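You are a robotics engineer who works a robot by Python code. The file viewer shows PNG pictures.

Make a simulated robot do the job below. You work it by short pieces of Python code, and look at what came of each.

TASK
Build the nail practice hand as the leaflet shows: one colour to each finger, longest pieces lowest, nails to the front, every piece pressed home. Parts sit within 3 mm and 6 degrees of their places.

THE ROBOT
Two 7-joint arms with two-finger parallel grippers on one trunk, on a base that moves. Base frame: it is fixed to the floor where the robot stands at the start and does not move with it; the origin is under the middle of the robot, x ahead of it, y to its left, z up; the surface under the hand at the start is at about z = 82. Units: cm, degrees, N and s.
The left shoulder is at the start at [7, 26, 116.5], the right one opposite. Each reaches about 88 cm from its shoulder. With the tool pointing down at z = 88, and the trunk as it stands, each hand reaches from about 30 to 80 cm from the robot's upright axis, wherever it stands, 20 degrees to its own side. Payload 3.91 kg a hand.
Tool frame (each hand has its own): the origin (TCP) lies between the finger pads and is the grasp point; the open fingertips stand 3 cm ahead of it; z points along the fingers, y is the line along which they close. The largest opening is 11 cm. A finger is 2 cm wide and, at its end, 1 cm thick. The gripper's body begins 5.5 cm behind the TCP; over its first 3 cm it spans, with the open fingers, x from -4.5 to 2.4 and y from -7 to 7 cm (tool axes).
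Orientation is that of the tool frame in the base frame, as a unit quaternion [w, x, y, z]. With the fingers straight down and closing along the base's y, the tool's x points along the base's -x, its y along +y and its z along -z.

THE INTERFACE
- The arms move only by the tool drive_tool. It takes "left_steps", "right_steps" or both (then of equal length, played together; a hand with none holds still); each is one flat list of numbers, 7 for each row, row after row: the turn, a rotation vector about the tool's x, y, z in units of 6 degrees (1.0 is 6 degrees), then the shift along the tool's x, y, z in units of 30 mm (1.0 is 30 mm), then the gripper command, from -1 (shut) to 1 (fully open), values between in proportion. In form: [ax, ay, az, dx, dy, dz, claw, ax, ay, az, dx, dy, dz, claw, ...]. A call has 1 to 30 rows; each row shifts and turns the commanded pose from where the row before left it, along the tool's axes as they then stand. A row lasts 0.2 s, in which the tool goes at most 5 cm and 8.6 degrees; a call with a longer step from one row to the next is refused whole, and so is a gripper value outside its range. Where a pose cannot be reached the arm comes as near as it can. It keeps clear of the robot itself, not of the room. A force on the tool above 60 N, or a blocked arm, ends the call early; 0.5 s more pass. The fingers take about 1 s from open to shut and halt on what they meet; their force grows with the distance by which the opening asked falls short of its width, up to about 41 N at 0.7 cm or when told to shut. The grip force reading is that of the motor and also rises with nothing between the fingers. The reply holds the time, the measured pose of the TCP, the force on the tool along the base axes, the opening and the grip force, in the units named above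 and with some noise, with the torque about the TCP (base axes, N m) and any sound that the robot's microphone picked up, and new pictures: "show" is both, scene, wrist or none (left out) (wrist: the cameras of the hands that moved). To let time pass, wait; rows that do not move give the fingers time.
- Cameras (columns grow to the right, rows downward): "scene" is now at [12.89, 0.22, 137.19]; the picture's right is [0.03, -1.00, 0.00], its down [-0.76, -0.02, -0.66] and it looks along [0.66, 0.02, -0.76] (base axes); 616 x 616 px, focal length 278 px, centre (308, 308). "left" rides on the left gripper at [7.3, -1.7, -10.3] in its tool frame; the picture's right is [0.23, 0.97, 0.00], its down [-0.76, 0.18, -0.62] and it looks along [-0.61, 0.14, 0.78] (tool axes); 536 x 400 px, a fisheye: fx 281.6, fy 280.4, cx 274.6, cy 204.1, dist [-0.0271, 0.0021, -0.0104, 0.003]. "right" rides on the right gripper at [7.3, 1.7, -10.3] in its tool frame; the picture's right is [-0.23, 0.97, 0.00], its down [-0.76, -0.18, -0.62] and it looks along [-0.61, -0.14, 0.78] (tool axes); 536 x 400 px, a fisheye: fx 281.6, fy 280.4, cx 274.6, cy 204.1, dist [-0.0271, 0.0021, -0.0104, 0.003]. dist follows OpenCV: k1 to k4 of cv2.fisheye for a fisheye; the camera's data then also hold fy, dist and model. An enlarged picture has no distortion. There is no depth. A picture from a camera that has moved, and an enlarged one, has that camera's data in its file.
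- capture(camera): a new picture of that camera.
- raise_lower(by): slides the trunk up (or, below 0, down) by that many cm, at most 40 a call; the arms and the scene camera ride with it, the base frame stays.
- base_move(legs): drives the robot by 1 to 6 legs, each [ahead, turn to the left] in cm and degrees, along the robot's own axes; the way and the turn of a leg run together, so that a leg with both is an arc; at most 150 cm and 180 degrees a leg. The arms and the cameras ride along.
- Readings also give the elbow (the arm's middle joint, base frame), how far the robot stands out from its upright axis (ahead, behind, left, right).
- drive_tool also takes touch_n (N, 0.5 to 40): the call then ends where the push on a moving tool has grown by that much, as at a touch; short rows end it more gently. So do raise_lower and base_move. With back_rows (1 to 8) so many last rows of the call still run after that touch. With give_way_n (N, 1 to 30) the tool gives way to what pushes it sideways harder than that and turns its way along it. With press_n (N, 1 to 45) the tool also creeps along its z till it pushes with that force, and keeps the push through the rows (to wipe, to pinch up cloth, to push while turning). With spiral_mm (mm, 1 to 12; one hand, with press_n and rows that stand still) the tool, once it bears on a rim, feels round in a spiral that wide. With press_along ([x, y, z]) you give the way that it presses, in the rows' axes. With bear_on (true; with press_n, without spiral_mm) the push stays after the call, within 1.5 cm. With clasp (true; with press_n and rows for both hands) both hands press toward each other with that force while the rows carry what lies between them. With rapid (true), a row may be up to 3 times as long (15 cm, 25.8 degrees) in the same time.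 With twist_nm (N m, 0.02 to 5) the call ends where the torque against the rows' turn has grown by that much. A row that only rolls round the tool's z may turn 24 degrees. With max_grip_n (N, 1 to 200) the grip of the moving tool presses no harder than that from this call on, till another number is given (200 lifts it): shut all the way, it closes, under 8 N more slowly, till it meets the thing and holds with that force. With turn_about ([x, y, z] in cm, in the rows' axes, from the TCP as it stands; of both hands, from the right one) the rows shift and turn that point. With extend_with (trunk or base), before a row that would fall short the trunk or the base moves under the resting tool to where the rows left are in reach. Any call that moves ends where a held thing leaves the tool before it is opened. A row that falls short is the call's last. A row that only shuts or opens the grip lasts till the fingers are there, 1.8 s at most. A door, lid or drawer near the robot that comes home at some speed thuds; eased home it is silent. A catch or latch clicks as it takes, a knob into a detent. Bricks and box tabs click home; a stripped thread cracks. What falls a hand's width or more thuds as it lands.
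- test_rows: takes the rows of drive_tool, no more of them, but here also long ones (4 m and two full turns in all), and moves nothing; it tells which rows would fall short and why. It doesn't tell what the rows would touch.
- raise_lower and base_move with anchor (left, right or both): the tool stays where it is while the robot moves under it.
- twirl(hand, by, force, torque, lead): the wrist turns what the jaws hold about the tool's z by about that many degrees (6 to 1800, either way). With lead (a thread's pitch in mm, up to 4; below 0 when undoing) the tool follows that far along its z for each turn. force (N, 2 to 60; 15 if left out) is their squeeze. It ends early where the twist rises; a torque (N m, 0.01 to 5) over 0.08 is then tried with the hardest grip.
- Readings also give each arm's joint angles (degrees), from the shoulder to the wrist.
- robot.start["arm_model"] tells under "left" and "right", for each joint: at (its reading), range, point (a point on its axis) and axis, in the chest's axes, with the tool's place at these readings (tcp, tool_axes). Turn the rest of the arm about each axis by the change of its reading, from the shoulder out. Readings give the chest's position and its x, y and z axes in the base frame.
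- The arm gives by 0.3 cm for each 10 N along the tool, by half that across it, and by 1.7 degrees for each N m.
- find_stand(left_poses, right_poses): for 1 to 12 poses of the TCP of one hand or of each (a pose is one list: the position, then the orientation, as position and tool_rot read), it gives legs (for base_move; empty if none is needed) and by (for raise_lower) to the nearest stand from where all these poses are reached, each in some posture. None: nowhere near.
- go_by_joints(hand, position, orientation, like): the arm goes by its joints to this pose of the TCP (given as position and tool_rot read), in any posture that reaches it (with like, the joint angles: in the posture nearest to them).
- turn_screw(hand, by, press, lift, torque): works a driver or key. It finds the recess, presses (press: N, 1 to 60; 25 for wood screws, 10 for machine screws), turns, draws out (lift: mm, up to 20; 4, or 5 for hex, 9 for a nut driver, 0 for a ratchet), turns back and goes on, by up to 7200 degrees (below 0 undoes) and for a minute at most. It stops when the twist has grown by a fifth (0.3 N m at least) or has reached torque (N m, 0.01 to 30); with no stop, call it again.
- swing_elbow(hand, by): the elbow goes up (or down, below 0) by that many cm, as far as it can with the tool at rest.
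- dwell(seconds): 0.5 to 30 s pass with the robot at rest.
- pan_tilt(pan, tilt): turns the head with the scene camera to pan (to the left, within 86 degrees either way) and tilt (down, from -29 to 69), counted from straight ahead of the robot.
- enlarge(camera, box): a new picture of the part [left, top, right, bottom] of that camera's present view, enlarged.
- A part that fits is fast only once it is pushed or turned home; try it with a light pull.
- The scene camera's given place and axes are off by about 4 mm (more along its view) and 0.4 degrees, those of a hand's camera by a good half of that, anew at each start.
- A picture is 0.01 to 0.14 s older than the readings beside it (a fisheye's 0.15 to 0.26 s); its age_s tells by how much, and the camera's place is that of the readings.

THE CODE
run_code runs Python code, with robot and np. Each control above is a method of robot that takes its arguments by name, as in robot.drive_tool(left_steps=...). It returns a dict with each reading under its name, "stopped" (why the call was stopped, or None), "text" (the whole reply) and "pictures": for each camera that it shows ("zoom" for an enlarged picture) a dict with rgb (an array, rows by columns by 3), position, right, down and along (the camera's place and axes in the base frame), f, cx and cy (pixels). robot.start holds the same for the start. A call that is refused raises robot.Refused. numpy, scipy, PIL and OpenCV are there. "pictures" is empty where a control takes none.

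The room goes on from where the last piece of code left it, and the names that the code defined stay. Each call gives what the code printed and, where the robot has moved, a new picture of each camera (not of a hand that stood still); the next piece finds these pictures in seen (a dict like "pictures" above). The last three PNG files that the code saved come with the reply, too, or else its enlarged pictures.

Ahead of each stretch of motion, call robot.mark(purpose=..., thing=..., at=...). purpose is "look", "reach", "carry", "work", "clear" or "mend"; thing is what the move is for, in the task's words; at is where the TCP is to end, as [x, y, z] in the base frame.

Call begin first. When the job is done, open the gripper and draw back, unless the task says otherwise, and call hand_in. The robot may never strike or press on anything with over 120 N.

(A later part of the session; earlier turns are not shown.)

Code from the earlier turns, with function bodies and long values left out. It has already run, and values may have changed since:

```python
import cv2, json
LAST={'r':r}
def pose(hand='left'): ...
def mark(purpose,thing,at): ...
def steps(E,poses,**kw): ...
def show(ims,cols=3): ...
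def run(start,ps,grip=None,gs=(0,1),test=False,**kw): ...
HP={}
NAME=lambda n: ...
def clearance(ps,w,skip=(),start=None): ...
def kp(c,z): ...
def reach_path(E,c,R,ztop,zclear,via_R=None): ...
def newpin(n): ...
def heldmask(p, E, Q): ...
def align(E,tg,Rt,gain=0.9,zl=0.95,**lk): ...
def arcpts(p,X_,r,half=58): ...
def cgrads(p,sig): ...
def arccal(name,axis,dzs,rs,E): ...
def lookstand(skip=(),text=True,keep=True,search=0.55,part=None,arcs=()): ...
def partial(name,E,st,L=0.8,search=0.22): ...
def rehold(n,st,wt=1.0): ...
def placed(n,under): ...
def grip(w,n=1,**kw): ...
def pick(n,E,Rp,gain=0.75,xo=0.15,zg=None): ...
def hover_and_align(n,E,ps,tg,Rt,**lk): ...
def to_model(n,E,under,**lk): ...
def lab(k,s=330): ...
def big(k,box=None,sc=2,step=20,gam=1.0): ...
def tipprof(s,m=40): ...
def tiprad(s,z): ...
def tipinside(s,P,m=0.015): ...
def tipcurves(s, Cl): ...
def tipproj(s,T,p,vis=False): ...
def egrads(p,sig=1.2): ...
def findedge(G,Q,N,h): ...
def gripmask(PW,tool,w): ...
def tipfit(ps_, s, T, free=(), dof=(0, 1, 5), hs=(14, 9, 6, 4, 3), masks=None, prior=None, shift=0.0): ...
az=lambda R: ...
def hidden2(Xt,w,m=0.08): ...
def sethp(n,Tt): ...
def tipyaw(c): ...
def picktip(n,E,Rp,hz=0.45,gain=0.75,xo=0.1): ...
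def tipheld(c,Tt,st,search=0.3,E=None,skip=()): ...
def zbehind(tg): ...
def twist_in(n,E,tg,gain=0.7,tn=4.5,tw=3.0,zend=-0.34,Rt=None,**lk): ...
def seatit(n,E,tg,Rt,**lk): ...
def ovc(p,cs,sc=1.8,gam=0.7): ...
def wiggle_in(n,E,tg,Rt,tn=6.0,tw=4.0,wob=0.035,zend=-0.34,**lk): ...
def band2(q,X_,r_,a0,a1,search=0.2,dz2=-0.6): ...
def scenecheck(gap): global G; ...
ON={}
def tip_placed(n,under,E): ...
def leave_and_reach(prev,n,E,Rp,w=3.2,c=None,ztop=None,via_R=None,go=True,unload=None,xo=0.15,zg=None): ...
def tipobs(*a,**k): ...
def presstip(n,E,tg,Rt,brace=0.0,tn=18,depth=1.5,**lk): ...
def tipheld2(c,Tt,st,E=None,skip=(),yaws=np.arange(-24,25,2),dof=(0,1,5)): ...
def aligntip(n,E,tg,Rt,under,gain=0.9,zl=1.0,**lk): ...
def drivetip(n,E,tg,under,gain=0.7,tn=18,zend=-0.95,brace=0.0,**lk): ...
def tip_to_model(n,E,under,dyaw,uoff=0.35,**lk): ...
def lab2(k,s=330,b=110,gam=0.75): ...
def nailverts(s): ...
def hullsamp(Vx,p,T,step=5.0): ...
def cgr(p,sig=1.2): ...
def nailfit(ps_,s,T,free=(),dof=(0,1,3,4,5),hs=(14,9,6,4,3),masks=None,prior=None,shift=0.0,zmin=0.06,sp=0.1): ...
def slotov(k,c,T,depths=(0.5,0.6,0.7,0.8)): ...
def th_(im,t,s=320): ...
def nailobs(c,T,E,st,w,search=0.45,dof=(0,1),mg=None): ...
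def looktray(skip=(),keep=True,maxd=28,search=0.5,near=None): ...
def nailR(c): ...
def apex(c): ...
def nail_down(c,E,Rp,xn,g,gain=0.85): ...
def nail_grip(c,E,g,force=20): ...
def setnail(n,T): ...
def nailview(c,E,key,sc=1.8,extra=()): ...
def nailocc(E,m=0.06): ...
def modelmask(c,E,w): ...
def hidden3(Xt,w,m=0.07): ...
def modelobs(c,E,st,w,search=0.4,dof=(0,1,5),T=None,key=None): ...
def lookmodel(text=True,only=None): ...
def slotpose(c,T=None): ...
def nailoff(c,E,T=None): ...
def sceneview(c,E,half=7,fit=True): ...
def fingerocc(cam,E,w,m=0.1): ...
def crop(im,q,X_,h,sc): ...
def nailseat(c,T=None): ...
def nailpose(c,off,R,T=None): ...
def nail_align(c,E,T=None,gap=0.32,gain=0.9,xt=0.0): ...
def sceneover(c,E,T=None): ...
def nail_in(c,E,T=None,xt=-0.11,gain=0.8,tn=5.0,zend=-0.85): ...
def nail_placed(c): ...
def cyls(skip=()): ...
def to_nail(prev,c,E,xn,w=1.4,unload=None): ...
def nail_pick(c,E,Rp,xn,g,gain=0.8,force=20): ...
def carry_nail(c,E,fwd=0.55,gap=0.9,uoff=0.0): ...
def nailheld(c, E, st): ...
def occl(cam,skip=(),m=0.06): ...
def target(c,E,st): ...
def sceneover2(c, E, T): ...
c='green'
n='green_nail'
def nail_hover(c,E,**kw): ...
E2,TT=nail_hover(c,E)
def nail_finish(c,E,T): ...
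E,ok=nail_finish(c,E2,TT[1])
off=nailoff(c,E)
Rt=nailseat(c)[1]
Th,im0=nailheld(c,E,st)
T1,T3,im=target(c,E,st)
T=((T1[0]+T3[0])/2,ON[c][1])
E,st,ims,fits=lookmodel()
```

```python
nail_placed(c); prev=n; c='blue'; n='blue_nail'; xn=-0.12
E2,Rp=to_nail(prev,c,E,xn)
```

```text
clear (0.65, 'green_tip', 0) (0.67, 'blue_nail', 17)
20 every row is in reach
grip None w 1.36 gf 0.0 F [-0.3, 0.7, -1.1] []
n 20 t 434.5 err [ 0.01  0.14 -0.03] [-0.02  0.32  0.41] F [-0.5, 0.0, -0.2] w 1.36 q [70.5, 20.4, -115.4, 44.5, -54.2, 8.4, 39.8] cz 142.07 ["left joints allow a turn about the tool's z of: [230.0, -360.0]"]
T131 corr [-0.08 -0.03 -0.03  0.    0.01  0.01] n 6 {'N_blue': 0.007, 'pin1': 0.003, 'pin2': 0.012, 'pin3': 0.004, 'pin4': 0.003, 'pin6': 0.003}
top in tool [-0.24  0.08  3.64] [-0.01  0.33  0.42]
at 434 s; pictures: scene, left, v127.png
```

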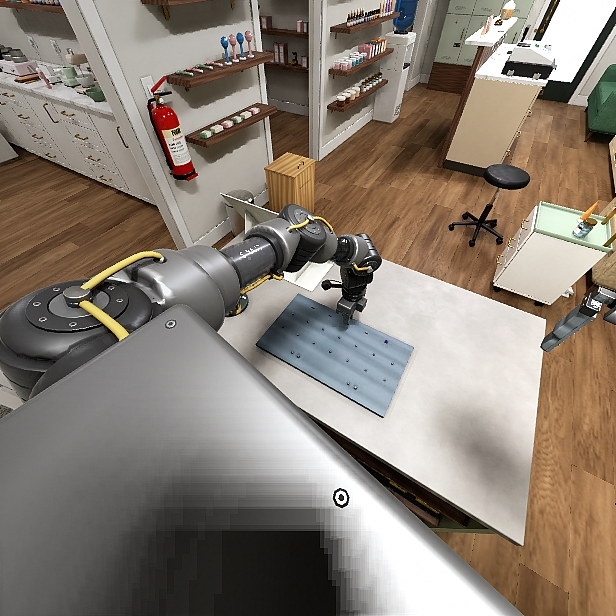

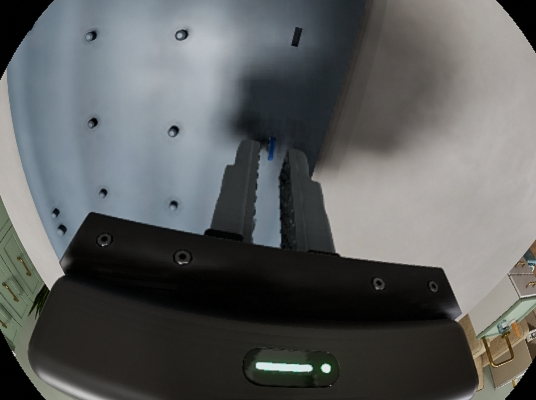

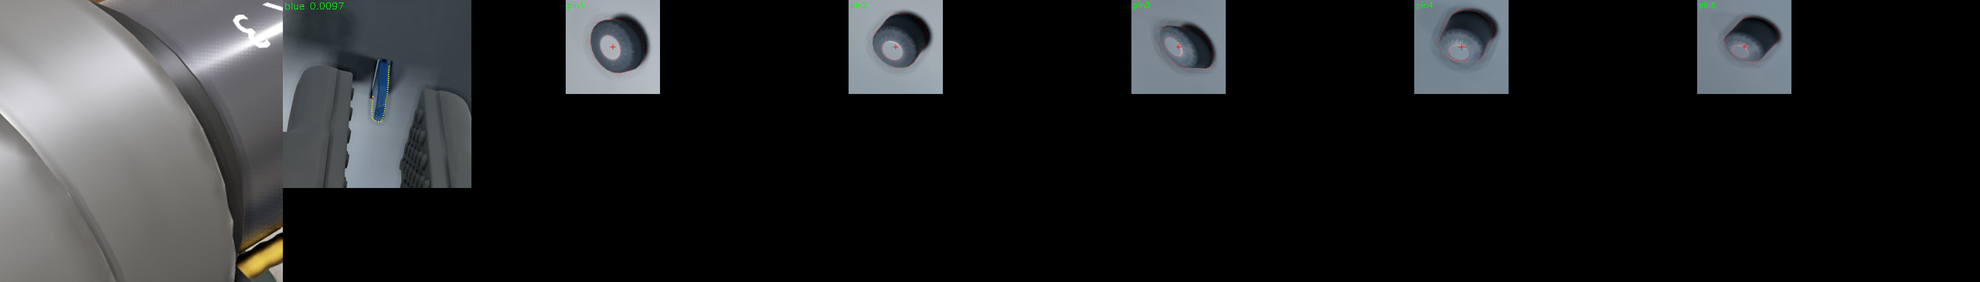

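```python
E,st=nail_pick(c,E2,Rp,xn,0.66,gain=0.6)
```

```text
stopped None pos [75.11, -13.22, 87.57] F [-0.3, -0.2, 0.2] [-0.17, -0.15, 0.19] T [-0.03, 0.02, -0.01] w 0.15 gf 21.3 t 436.9 ["left joints allow a turn about the tool's z of: [230.0, -360.0]"]
T132 corr [ 0.01  0.04 -0.01 -0.08  0.05 -0.09] n 5 {'pin1': 0.015, 'pin2': 0.007, 'pin3': 0.006, 'pin4': 0.013, 'pin6': 0.024}
top in tool [-0.13 -0.06  2.35] grip length 0.67
in-plane tilt -0.6875761464089162
at 437 s; pictures: scene, left, v128.png
```

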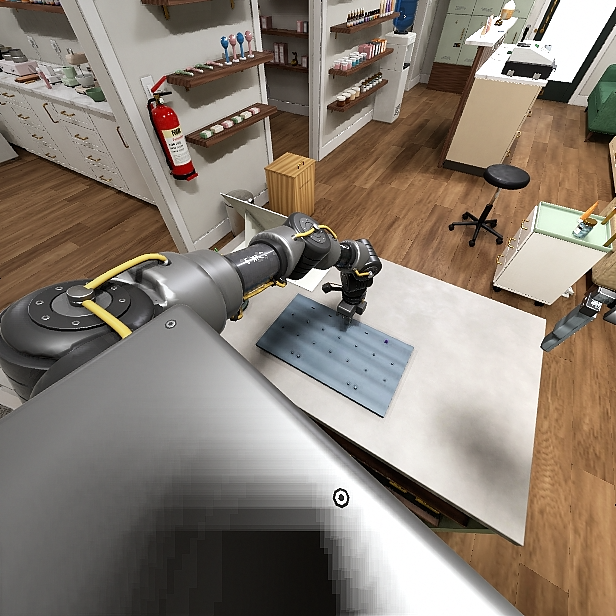

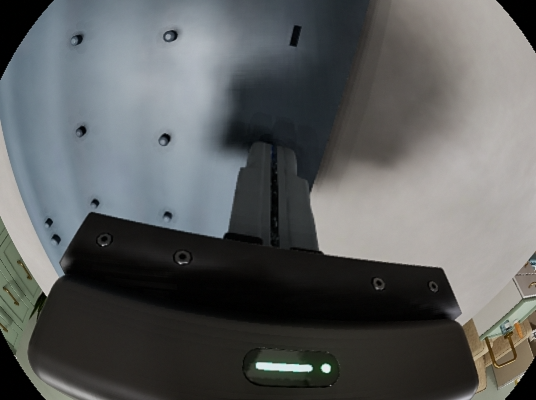

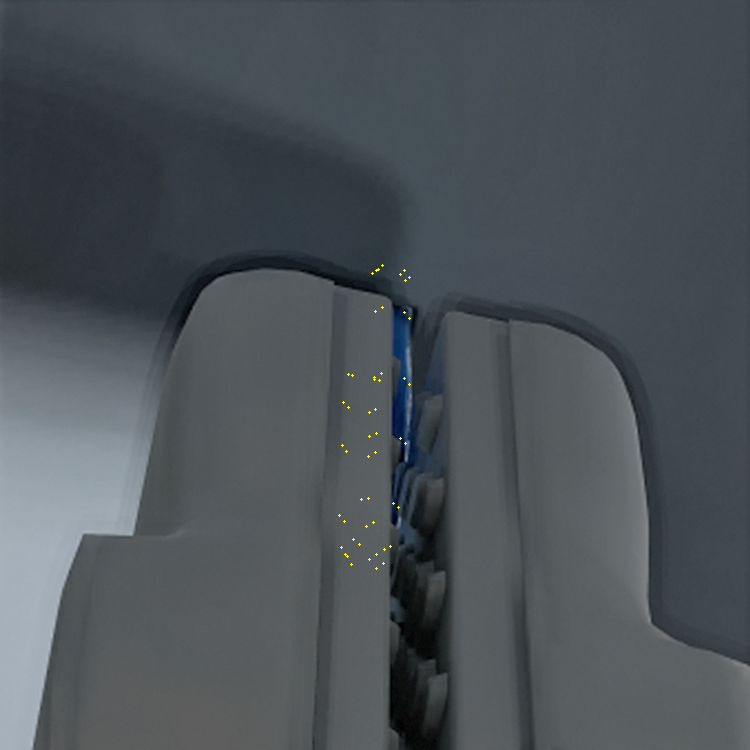

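```python
E2,TT=nail_hover(c,E,uoff=0.12)
```

```text
clear (0.96, 'green_tip', 21)
24 every row is in reach
n 24 t 441.8 err [ 0.18  0.26 -0.27] [-0.52 -0.03 -0.3 ] F [0.1, 0.7, 0.2] w 0.15 q [101.9, 73.5, -122.7, 60.3, -72.8, 13.1, -6.1] cz 142.5 ["left joints allow a turn about the tool's z of: [170.0, -180.0]"]
T133 corr [-0.07 -0.02  0.04  0.11 -0.11  0.06] {'M_blue': 0.01, 'M_purple': 0.026, 'txtN': 0.004, 'txtT': 0.004, 'txtR': 0.005}
held nail shift (x,u) [-0.06  0.01] [0.0017]
tip at fixed z [-0.01  0.01  0.  ] 3.7 0.0052 free z [-0.01  0.04  0.07] 0.0036
off [0.7  0.3  0.68] free z [0.7  0.26 0.61]
scene shift [10.26  4.8 ]
at 442 s; pictures: scene, left, v129.png
```

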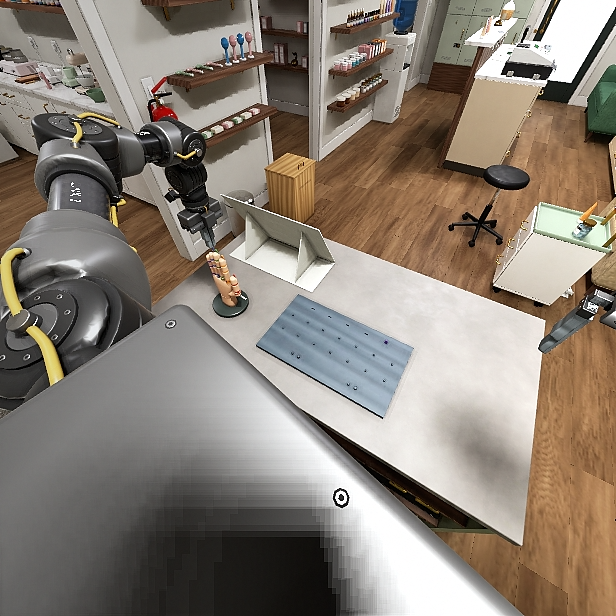

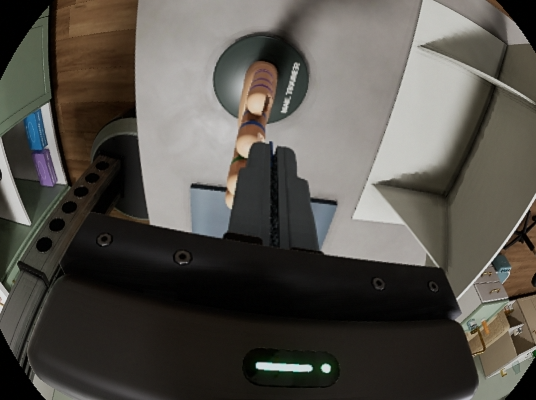

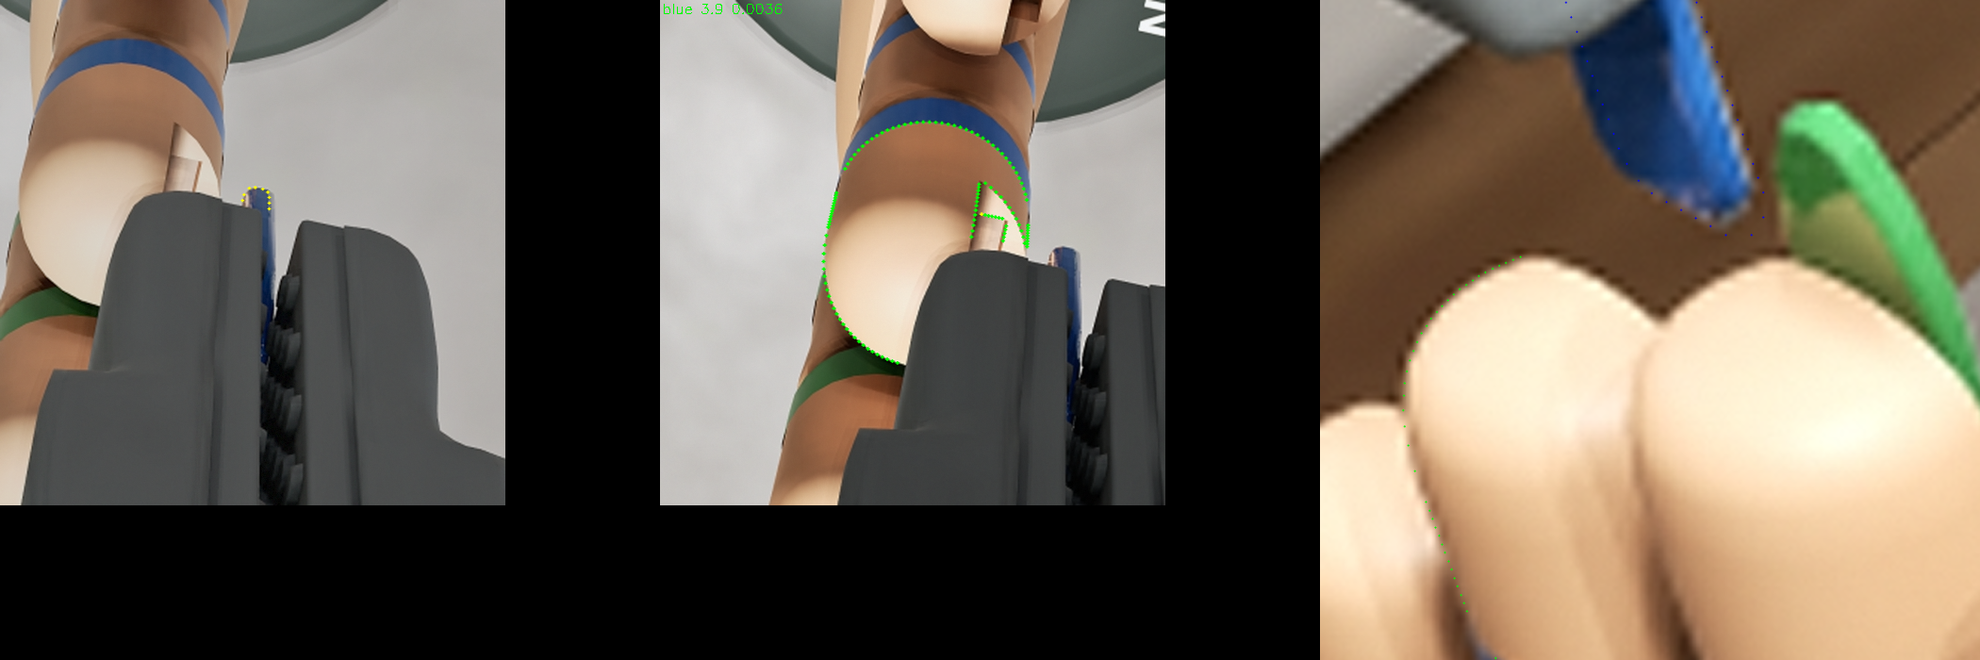

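```python
setnail(n,(HP['T'][0]+[0,-0.035,0],HP['T'][1])); T=((TT[0][0]+TT[1][0])/2,ON[c][1])
r=nail_align(c,E2,T,gap=0.3,gain=0.88); E,st,ims,fits=lookmodel(); Th,im0=nailheld(c,E,st); T1,T3,im=target(c,E,st); show([im0,im,cv2.resize(sceneover(c,E,T3),(700,700),interpolation=cv2.INTER_AREA)],3)
```

```text
stopped None pos [56.92, 27.87, 110.78] F [-0.4, 0.2, -0.4] [-0.34, -0.08, 0.15] T [0.01, -0.01, 0.02] w 0.15 gf 21.4 t 443.1 ["left joints allow a turn about the tool's z of: [170.0, -180.0]"]
T134 corr [ 0.15 -0.12  0.06  0.06 -0.21  0.04] {'M_blue': 0.016, 'M_purple': 0.026, 'txtN': 0.008, 'txtT': 0.004, 'txtR': 0.01}
held nail shift (x,u) [0.02 0.  ] [0.0043]
tip at fixed z [-0.02  0.01  0.  ] 3.2 0.0041 free z [-0.02  0.04  0.07] 0.0029
off [ 0.05 -0.06  0.46] free z [ 0.06 -0.09  0.38]
scene shift [10.84  4.8 ]
at 443 s; pictures: scene, left, v130.png
```

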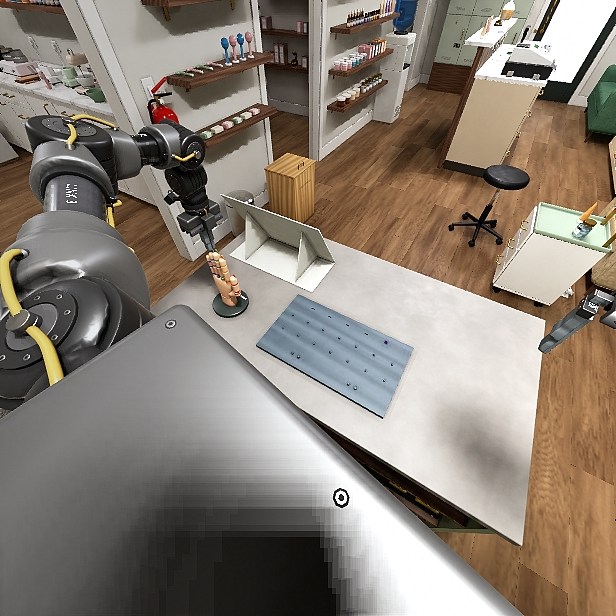

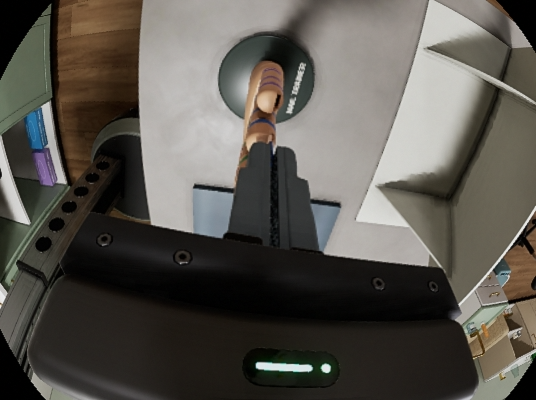

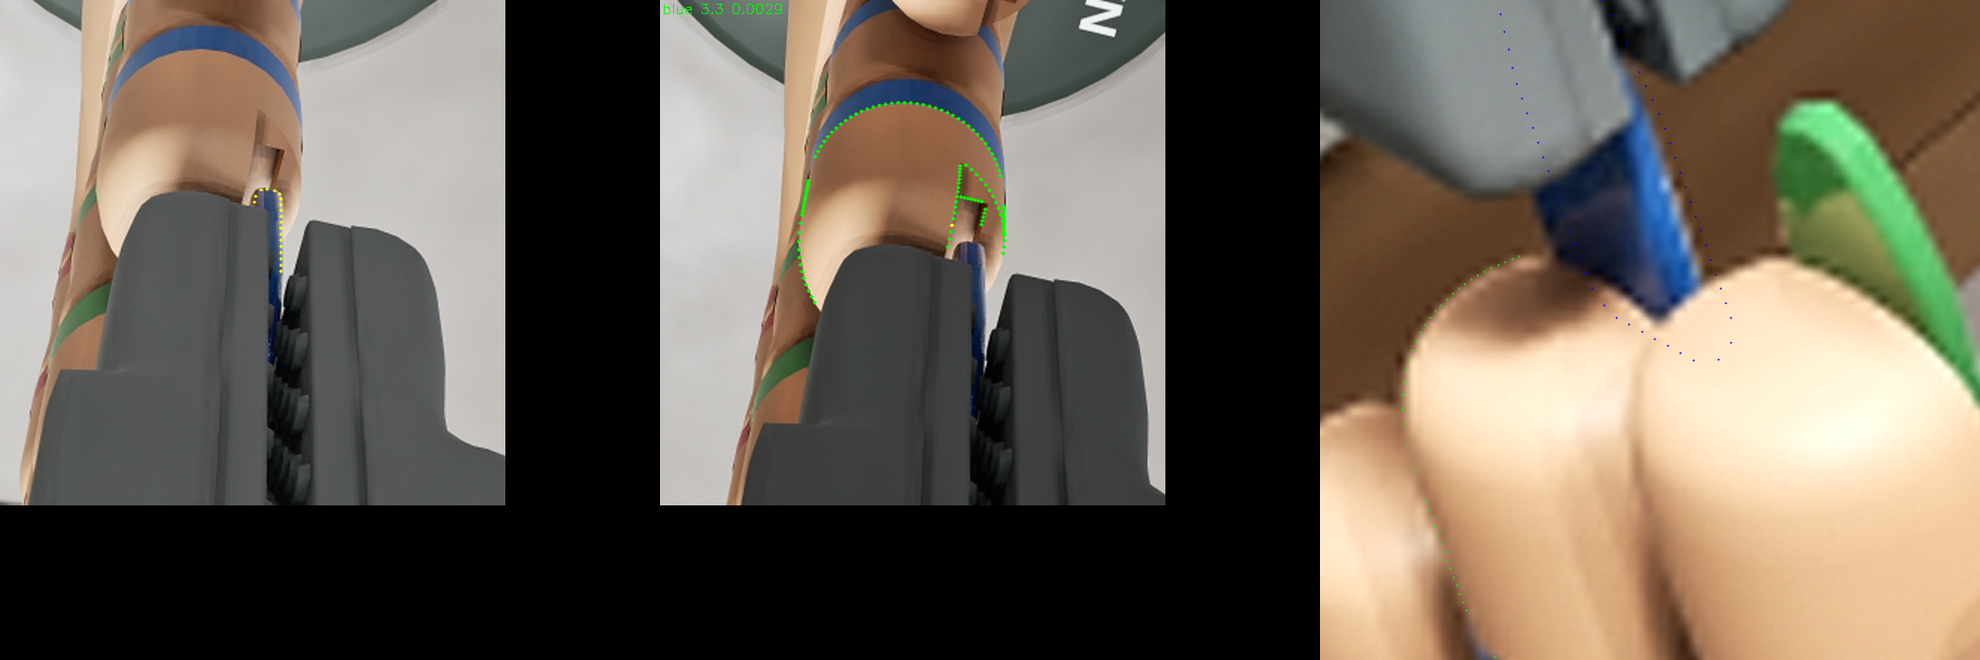

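```python
T=(T1[0],ON[c][1]); r=nail_in(c,E,T,xt=-0.09,gain=0.6,zend=-0.95); E,st,ims,fits=lookmodel(); print('off',nailoff(c,E)); show([nailview(c,E,st+'_h',1.0),cv2.resize(sceneover(c,E),(700,700),interpolation=cv2.INTER_AREA)],2)
```

```text
stopped stopped in row 12 (left hand): the force on the tool changed by as much as was asked; the commanded pose now lies on the row's line, as far along as the tool got pos [57.02, 27.74, 109.91] F [0.3, -0.6, 0.5] None T [-0.03, -0.01, 0.01] w 0.15 gf 21.1 t 446.1 ["left joints allow a turn about the tool's z of: [170.0, -180.0]", 'heard: snap', "stopped in row 12 (left hand): the force on the tool changed by as much as was asked; the commanded pose now lies on the row's line, as far along as the tool got"]
T135 corr [-0.04  0.04  0.01  0.12 -0.19  0.04] {'M_blue': 0.009, 'M_purple': 0.029, 'txtN': 0.008, 'txtT': 0.004, 'txtR': 0.01}
off [-0.02  0.01 -0.47]
scene shift [14.72 24.21]
at 446 s; pictures: scene, left, v131.png
```

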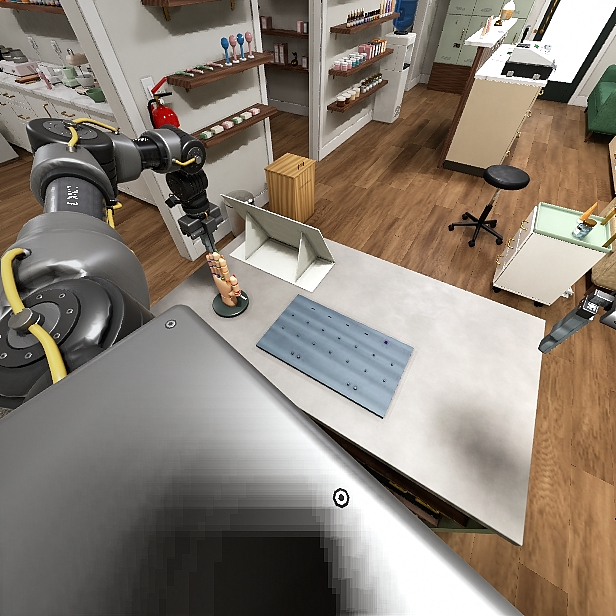

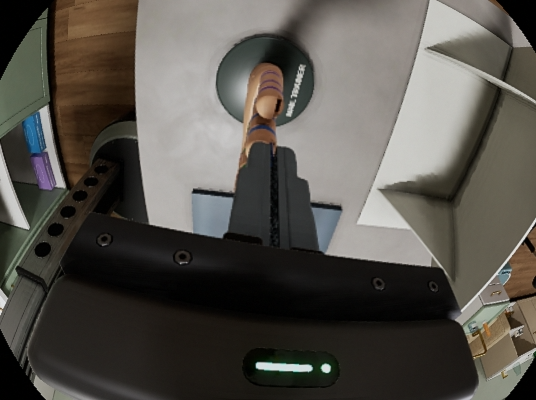

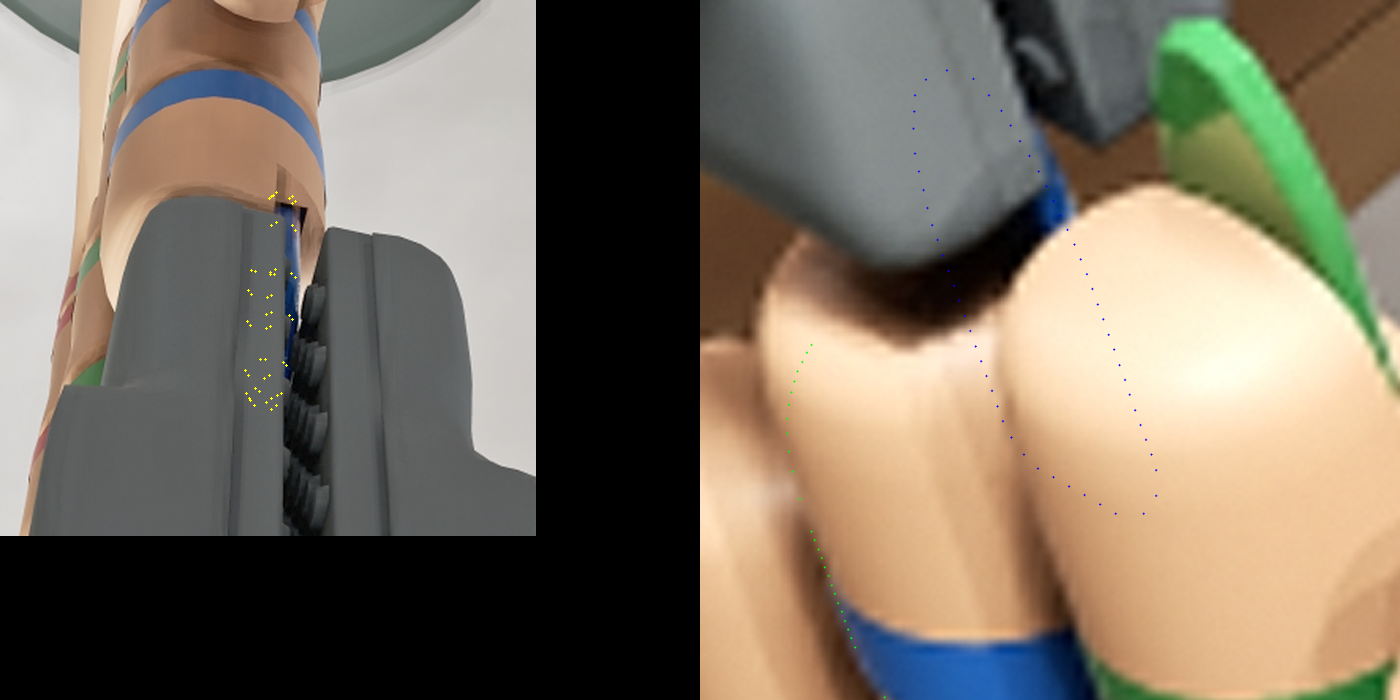

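```python
nail_placed(c); prev=n; c='purple'; n='purple_nail'; xn=-0.12
Rp=nailR(c); q_=apex(c)-Rp[:,0]*xn; E1=(E[0]+[0,0,0.9],E[1]); ps=[E1]+reach_path(E1,q_,Rp,apex(c)[2],zbehind(E[0]))
print(run(E,ps+[(apex(c)-Rp@[xn,0,3.016-1.0],Rp)],test=True), clearance(ps,1.4,start=E,skip=(prev,)))
```

```text
25 every row is in reach
True (0.38, 'green_tip', 0)
at 446 s; pictures: scene
```

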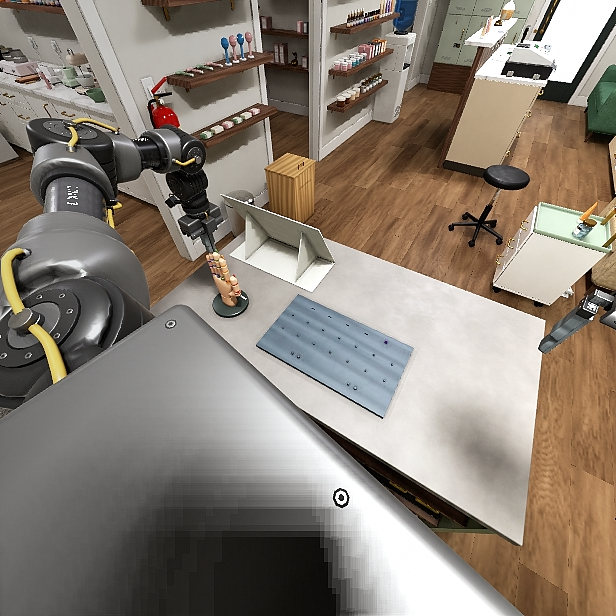

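```python
E2,Rp=to_nail(prev,c,E,xn)
```

```text
clear (0.38, 'green_tip', 0) (0.67, 'purple_nail', 21)
24 every row is in reach
grip None w 1.37 gf 0.1 F [-0.9, -0.7, -0.1] []
n 24 t 451.5 err [-0.13  0.08 -0.03] [ 0.23  0.26 -0.08] F [-0.6, -0.6, 0.3] w 1.37 q [67.2, -4.0, -127.1, 18.0, -55.0, 23.0, 46.1] cz 142.36 ["left joints allow a turn about the tool's z of: [240.0, -130.0]"]
T136 corr [ 0.02  0.   -0.02  0.02  0.02  0.05] n 4 {'N_purple': 0.009, 'pin5': 0.008, 'pin7': 0.007, 'pin8': 0.007}
top in tool [-0.23  0.11  3.65] [ 0.25  0.27 -0.03]
at 452 s; pictures: scene, left, v132.png
```

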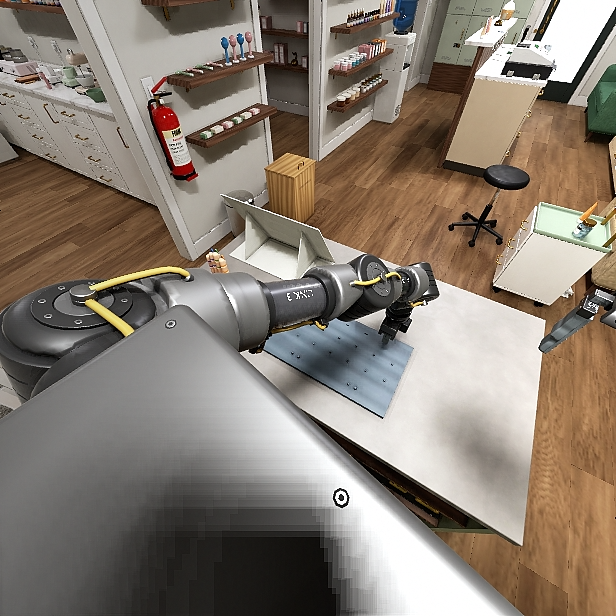

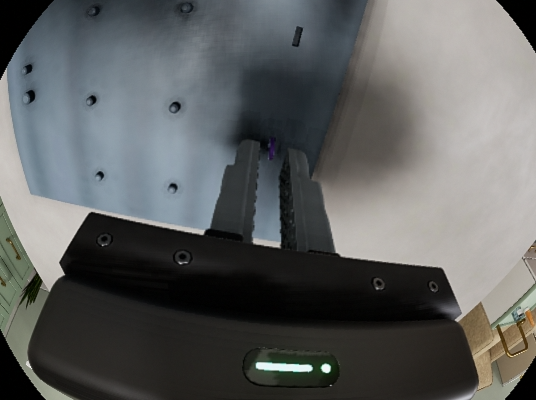

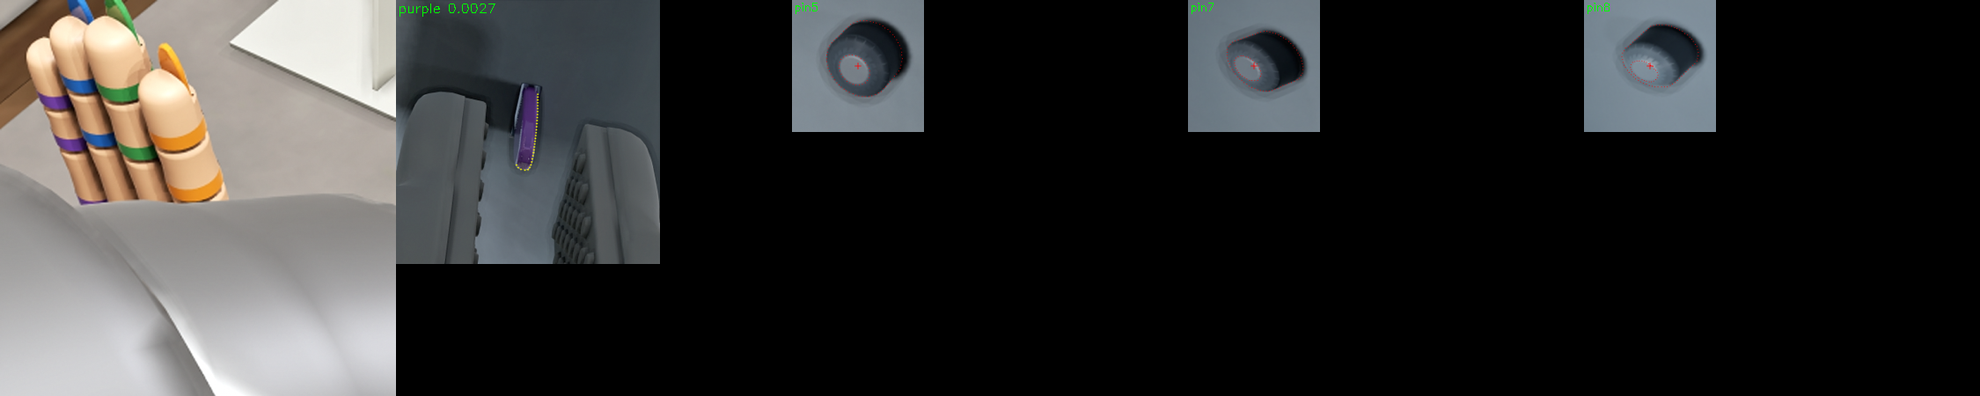

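```python
assert run(E2,[(apex(c)-Rp@[xn,0,3.016-0.85],Rp)],test=True)
E,st=nail_pick(c,E2,Rp,xn,0.66,gain=0.6); print(LAST['r']['left_joint angles'])
```

```text
1 every row is in reach
stopped None pos [76.97, -27.23, 87.54] F [-0.3, 0.0, -0.3] [0.03, 0.01, 0.18] T [0.04, 0.02, -0.03] w 0.15 gf 21.3 t 454.1 ["left joints allow a turn about the tool's z of: [240.0, -120.0]"]
T137 corr [-0.07  0.06 -0.    0.04  0.01 -0.03] n 3 {'pin5': 0.004, 'pin7': 0.009, 'pin8': 0.008}
top in tool [-0.01  0.06  2.34] grip length 0.68
in-plane tilt -0.009435950520627026
[65.9, -5.6, -138.1, 16.6, -47.7, 30.8, 54.3]
at 454 s; pictures: scene, left, v133.png
```

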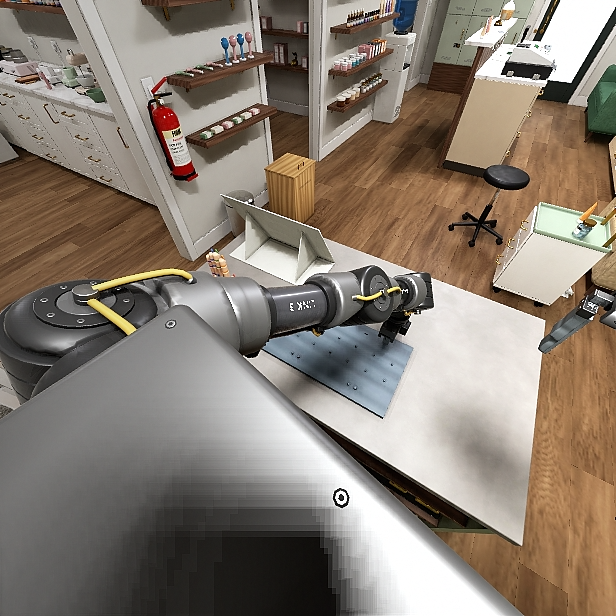

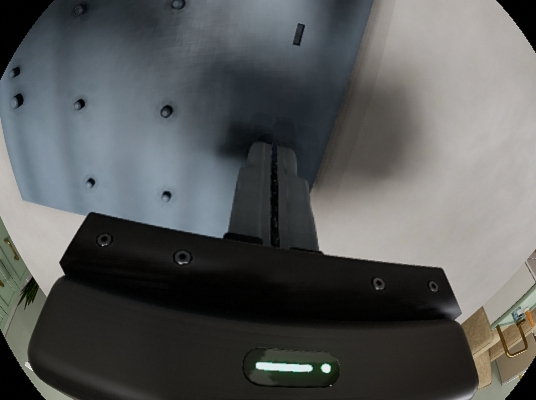

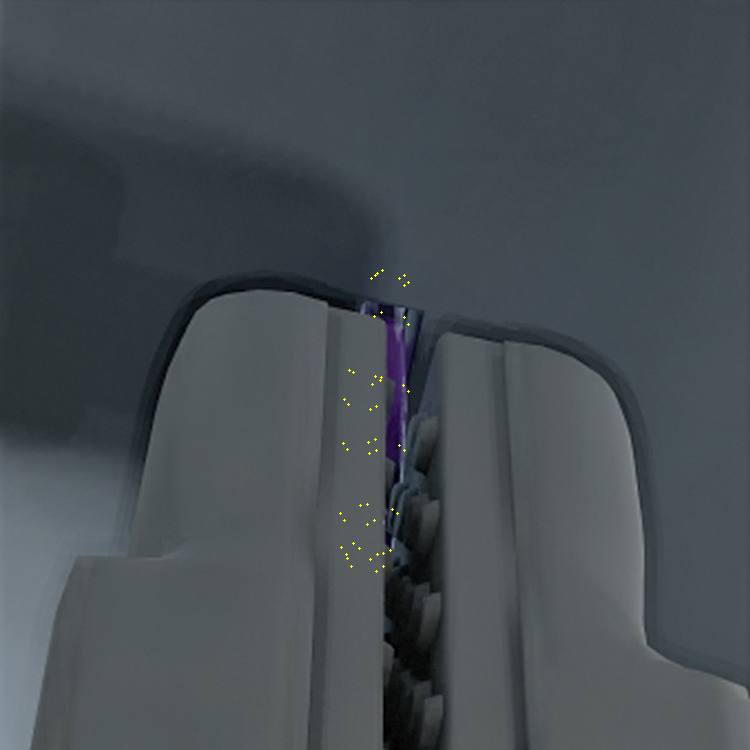

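```python
E2,TT=nail_hover(c,E,uoff=0.3)
```

```text
clear (0.44, 'blue_tip', 26)
29 every row is in reach
n 29 t 459.9 err [-0.14  0.12 -0.11] [-0.   -0.16  0.07] F [0.3, 0.1, -0.8] w 0.15 q [94.0, 72.1, -119.2, 52.6, -69.8, 16.1, -10.5] cz 142.95 ["left joints allow a turn about the tool's z of: [170.0, -190.0]"]
T138 corr [-0.02 -0.07  0.08  0.07 -0.22  0.07] {'M_purple': 0.017, 'txtN': 0.007, 'txtT': 0.005, 'txtR': 0.003}
held nail shift (x,u) [-0.02 -0.04] [0.0074]
tip at fixed z [0.01 0.02 0.  ] 0.8 0.0032 free z [ 0.02  0.01 -0.01] 0.0035
off [0.4  0.39 0.87] free z [0.4  0.39 0.89]
scene shift [ 7.85 -0.93]
at 460 s; pictures: scene, left, v134.png
```

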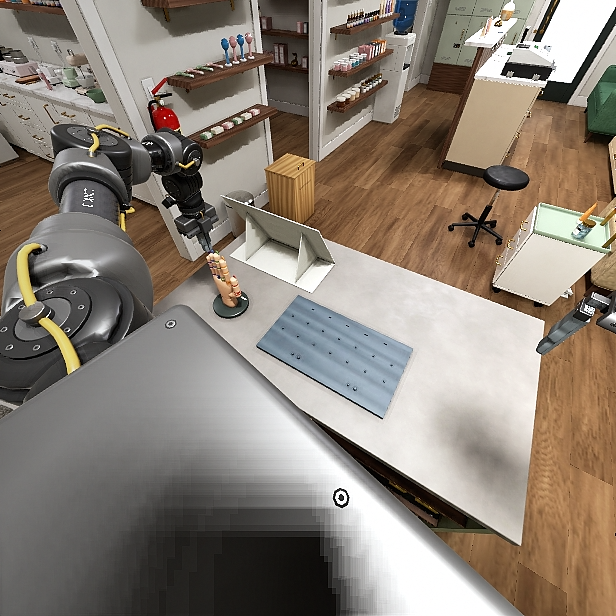

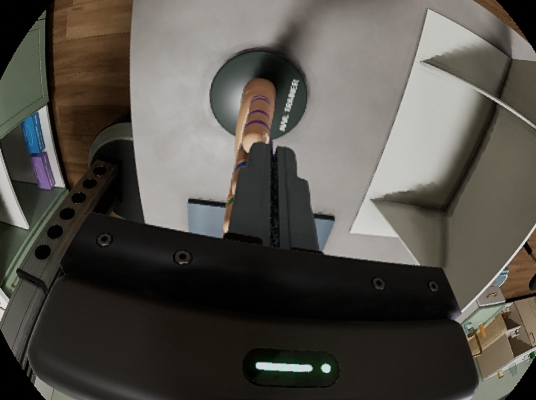

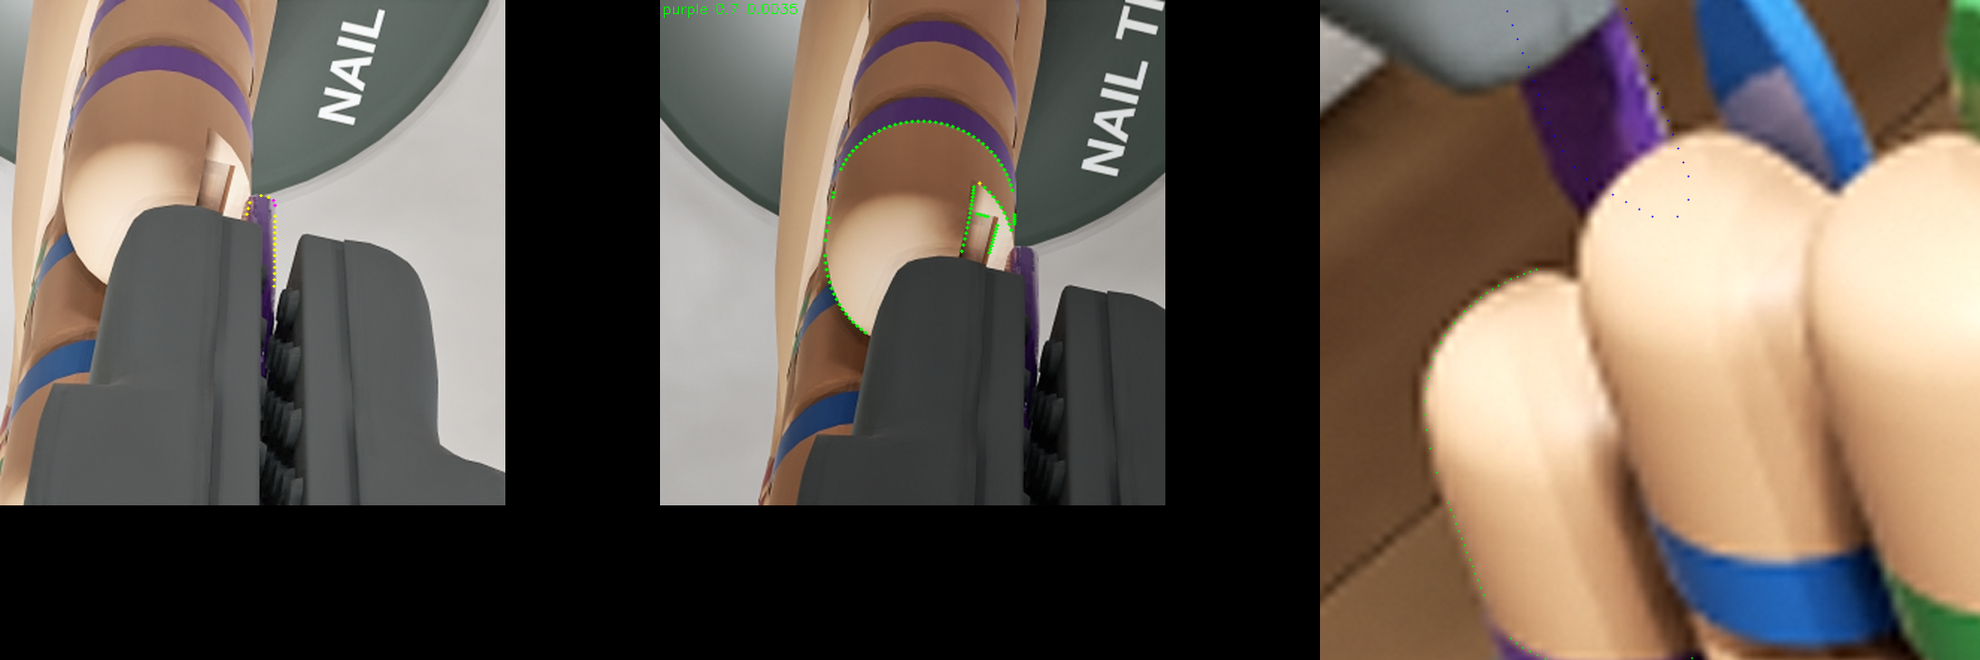

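```python
import inspect
print(c, n, E2, TT, ON[c])
print(pose())
```

```text
purple purple_nail (array([ 57.2 ,  30.28, 109.21]), array([[-0.06,  1.  ,  0.01],
       [ 1.  ,  0.06,  0.  ],
       [ 0.  ,  0.01, -1.  ]])) ((array([ 56.37,  29.87, 101.77]), array([[ 1.  , -0.01,  0.  ],
       [ 0.01,  1.  ,  0.  ],
       [ 0.  ,  0.  ,  1.  ]])), (array([ 56.37,  29.87, 101.76]), array([[ 1.  , -0.01,  0.  ],
       [ 0.01,  1.  ,  0.  ],
       [ 0.  ,  0.  ,  1.  ]])), (array([-0.05, -0.02,  4.2 ]), array([[ 0.,  1.,  0.],
       [ 1.,  0.,  0.],
       [ 0.,  0., -1.]]))) (array([ 56.36,  29.86, 101.77]), array([[ 1.  , -0.06,  0.  ],
       [ 0.06,  1.  ,  0.  ],
       [ 0.  ,  0.  ,  1.  ]]))
(array([ 57.22,  30.35, 109.13]), array([[-0.06,  1.  ,  0.  ],
       [ 1.  ,  0.06,  0.  ],
       [-0.  ,  0.  , -1.  ]]))
at 460 s; pictures: none, as the robot has not moved
```

```python
T=((TT[0][0]+TT[1][0])/2,ON[c][1])
mark('carry',NAME('purple_nail'),nailseat(c,T)[0])
r=nail_align(c,E2,T,gap=0.3,gain=0.9)
E,st,ims,fits=lookmodel(); T1,T3,im=target(c,E,st)
print('off (ON yaw)',nailoff(c,E,(T1[0],ON[c][1])))
show([im,sceneover(c,E,(T1[0],ON[c][1]))],2)
```

```text
stopped None pos [56.92, 29.95, 108.62] F [-0.4, 0.4, -0.4] [0.51, 0.19, -0.08] T [0.01, 0.03, 0.0] w 0.15 gf 21.5 t 461.2 ["left joints allow a turn about the tool's z of: [170.0, -190.0]"]
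T139 corr [-0.06  0.05  0.04  0.15 -0.21  0.04] {'M_purple': 0.017, 'txtN': 0.002, 'txtT': 0.005, 'txtR': 0.011}
tip at fixed z [0.02 0.01 0.  ] 3.1 0.0029 free z [ 0.02 -0.01 -0.06] 0.0032
off [0.02 0.07 0.32] free z [0.01 0.1  0.38]
off (ON yaw) [0.02 0.07 0.32]
scene shift [ 8.12 -1.35]
at 461 s; pictures: scene, left, v135.png
```

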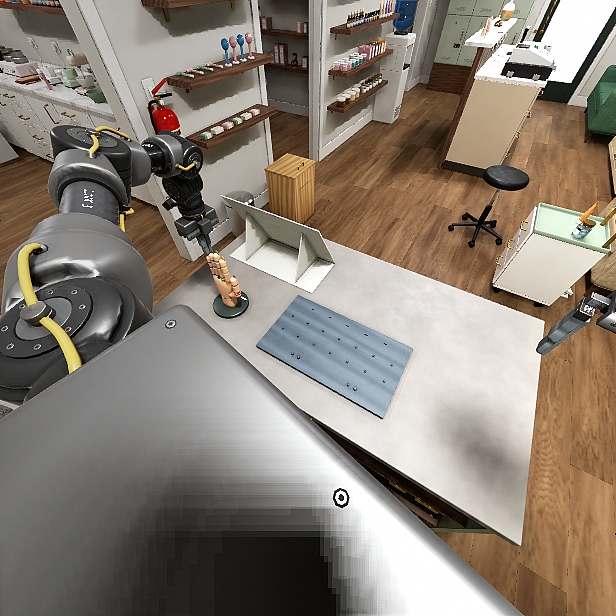

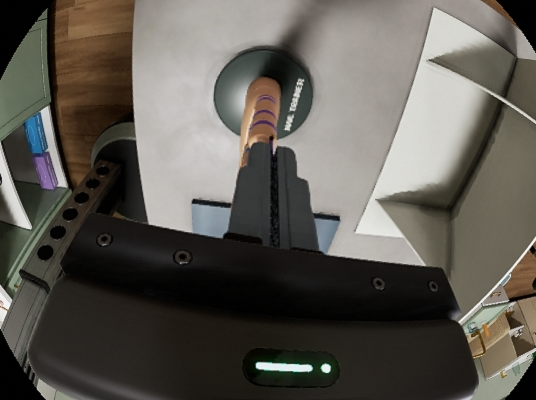

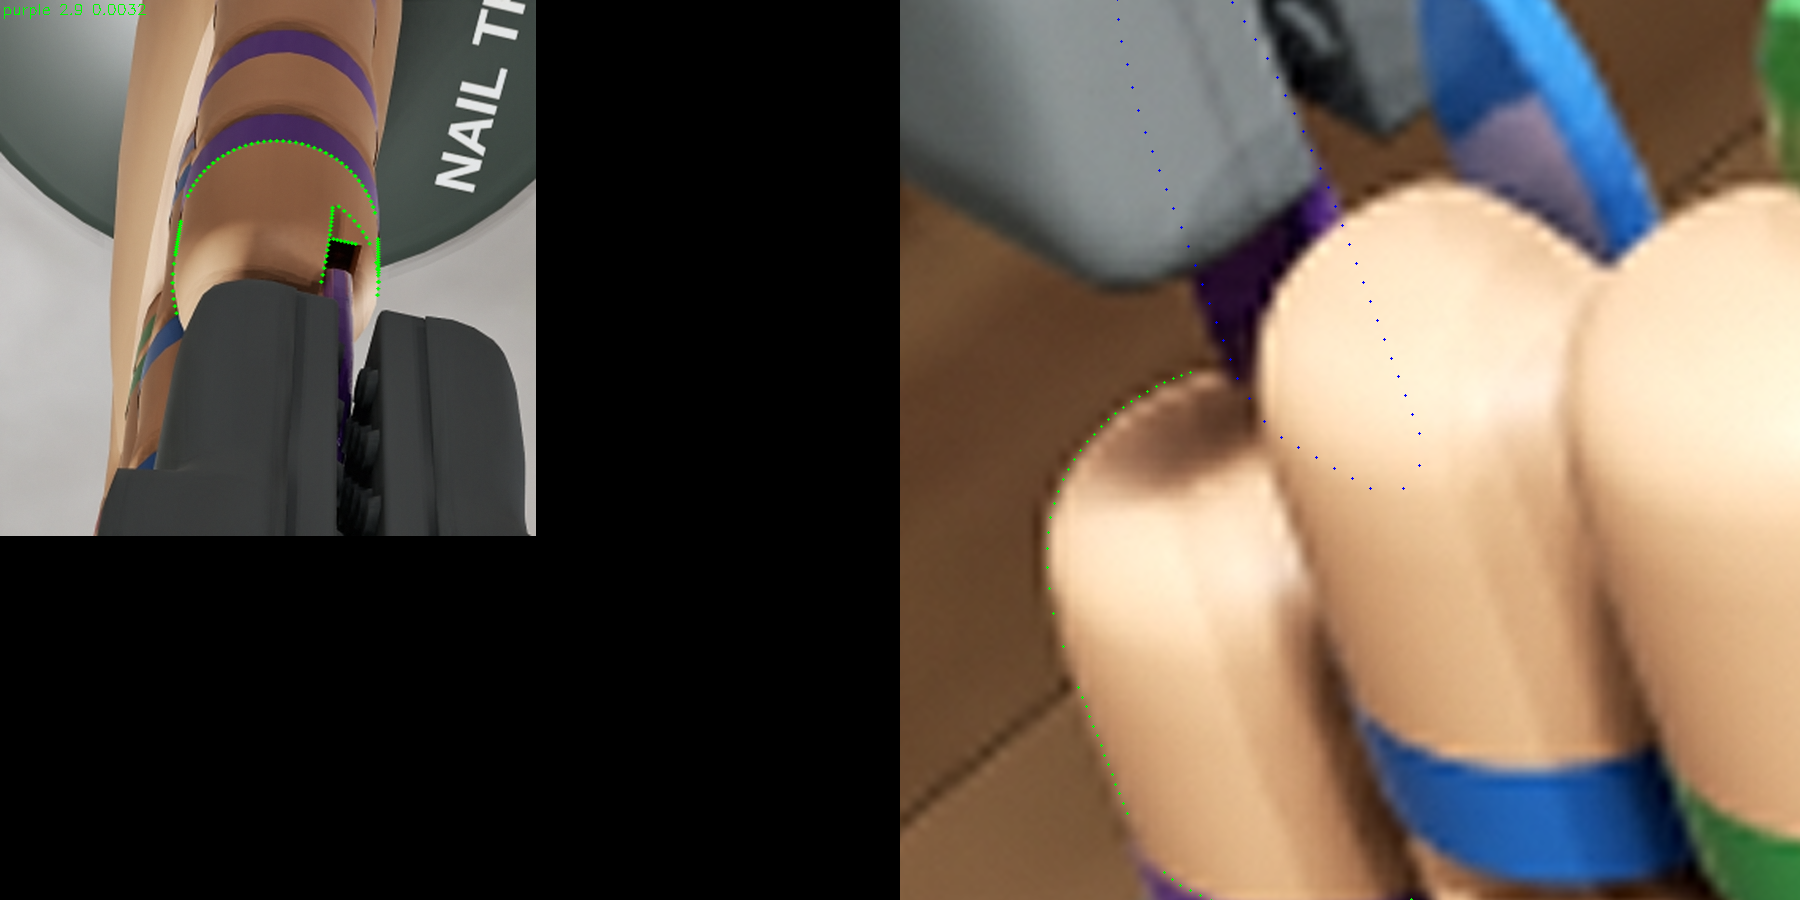

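```python
T=(T1[0],ON[c][1])
r=nail_in(c,E,T,xt=-0.09,gain=0.6,zend=-0.95)
E,st,ims,fits=lookmodel(); print('off',nailoff(c,E,(np.r_[ON[c][0][:2],T[0][2]],T[1])))
T1,T3,im=target(c,E,st)
show([im,cv2.resize(sceneover(c,E),(700,700),interpolation=cv2.INTER_AREA)],2)
```

```text
stopped stopped in row 12 (left hand): the force on the tool changed by as much as was asked; the commanded pose now lies on the row's line, as far along as the tool got pos [56.94, 30.04, 107.91] F [0.1, 0.6, 0.6] None T [0.03, 0.01, 0.0] w 0.15 gf 21.4 t 464.0 ["left joints allow a turn about the tool's z of: [170.0, -190.0]", 'heard: snap', "stopped in row 12 (left hand): the force on the tool changed by as much as was asked; the commanded pose now lies on the row's line, as far along as the tool got"]
T140 corr [-0.05 -0.08  0.03 -0.04 -0.24  0.02] {'M_purple': 0.017, 'txtN': 0.005, 'txtT': 0.005, 'txtR': 0.009}
off [ 0.04  0.08 -0.4 ]
tip at fixed z [0.02 0.   0.  ] 2.5 0.0029 free z [ 0.02 -0.02 -0.05] 0.003
off [ 0.02  0.09 -0.4 ] free z [ 0.02  0.11 -0.36]
scene shift [ 9.66 -1.76]
at 464 s; pictures: scene, left, v136.png
```

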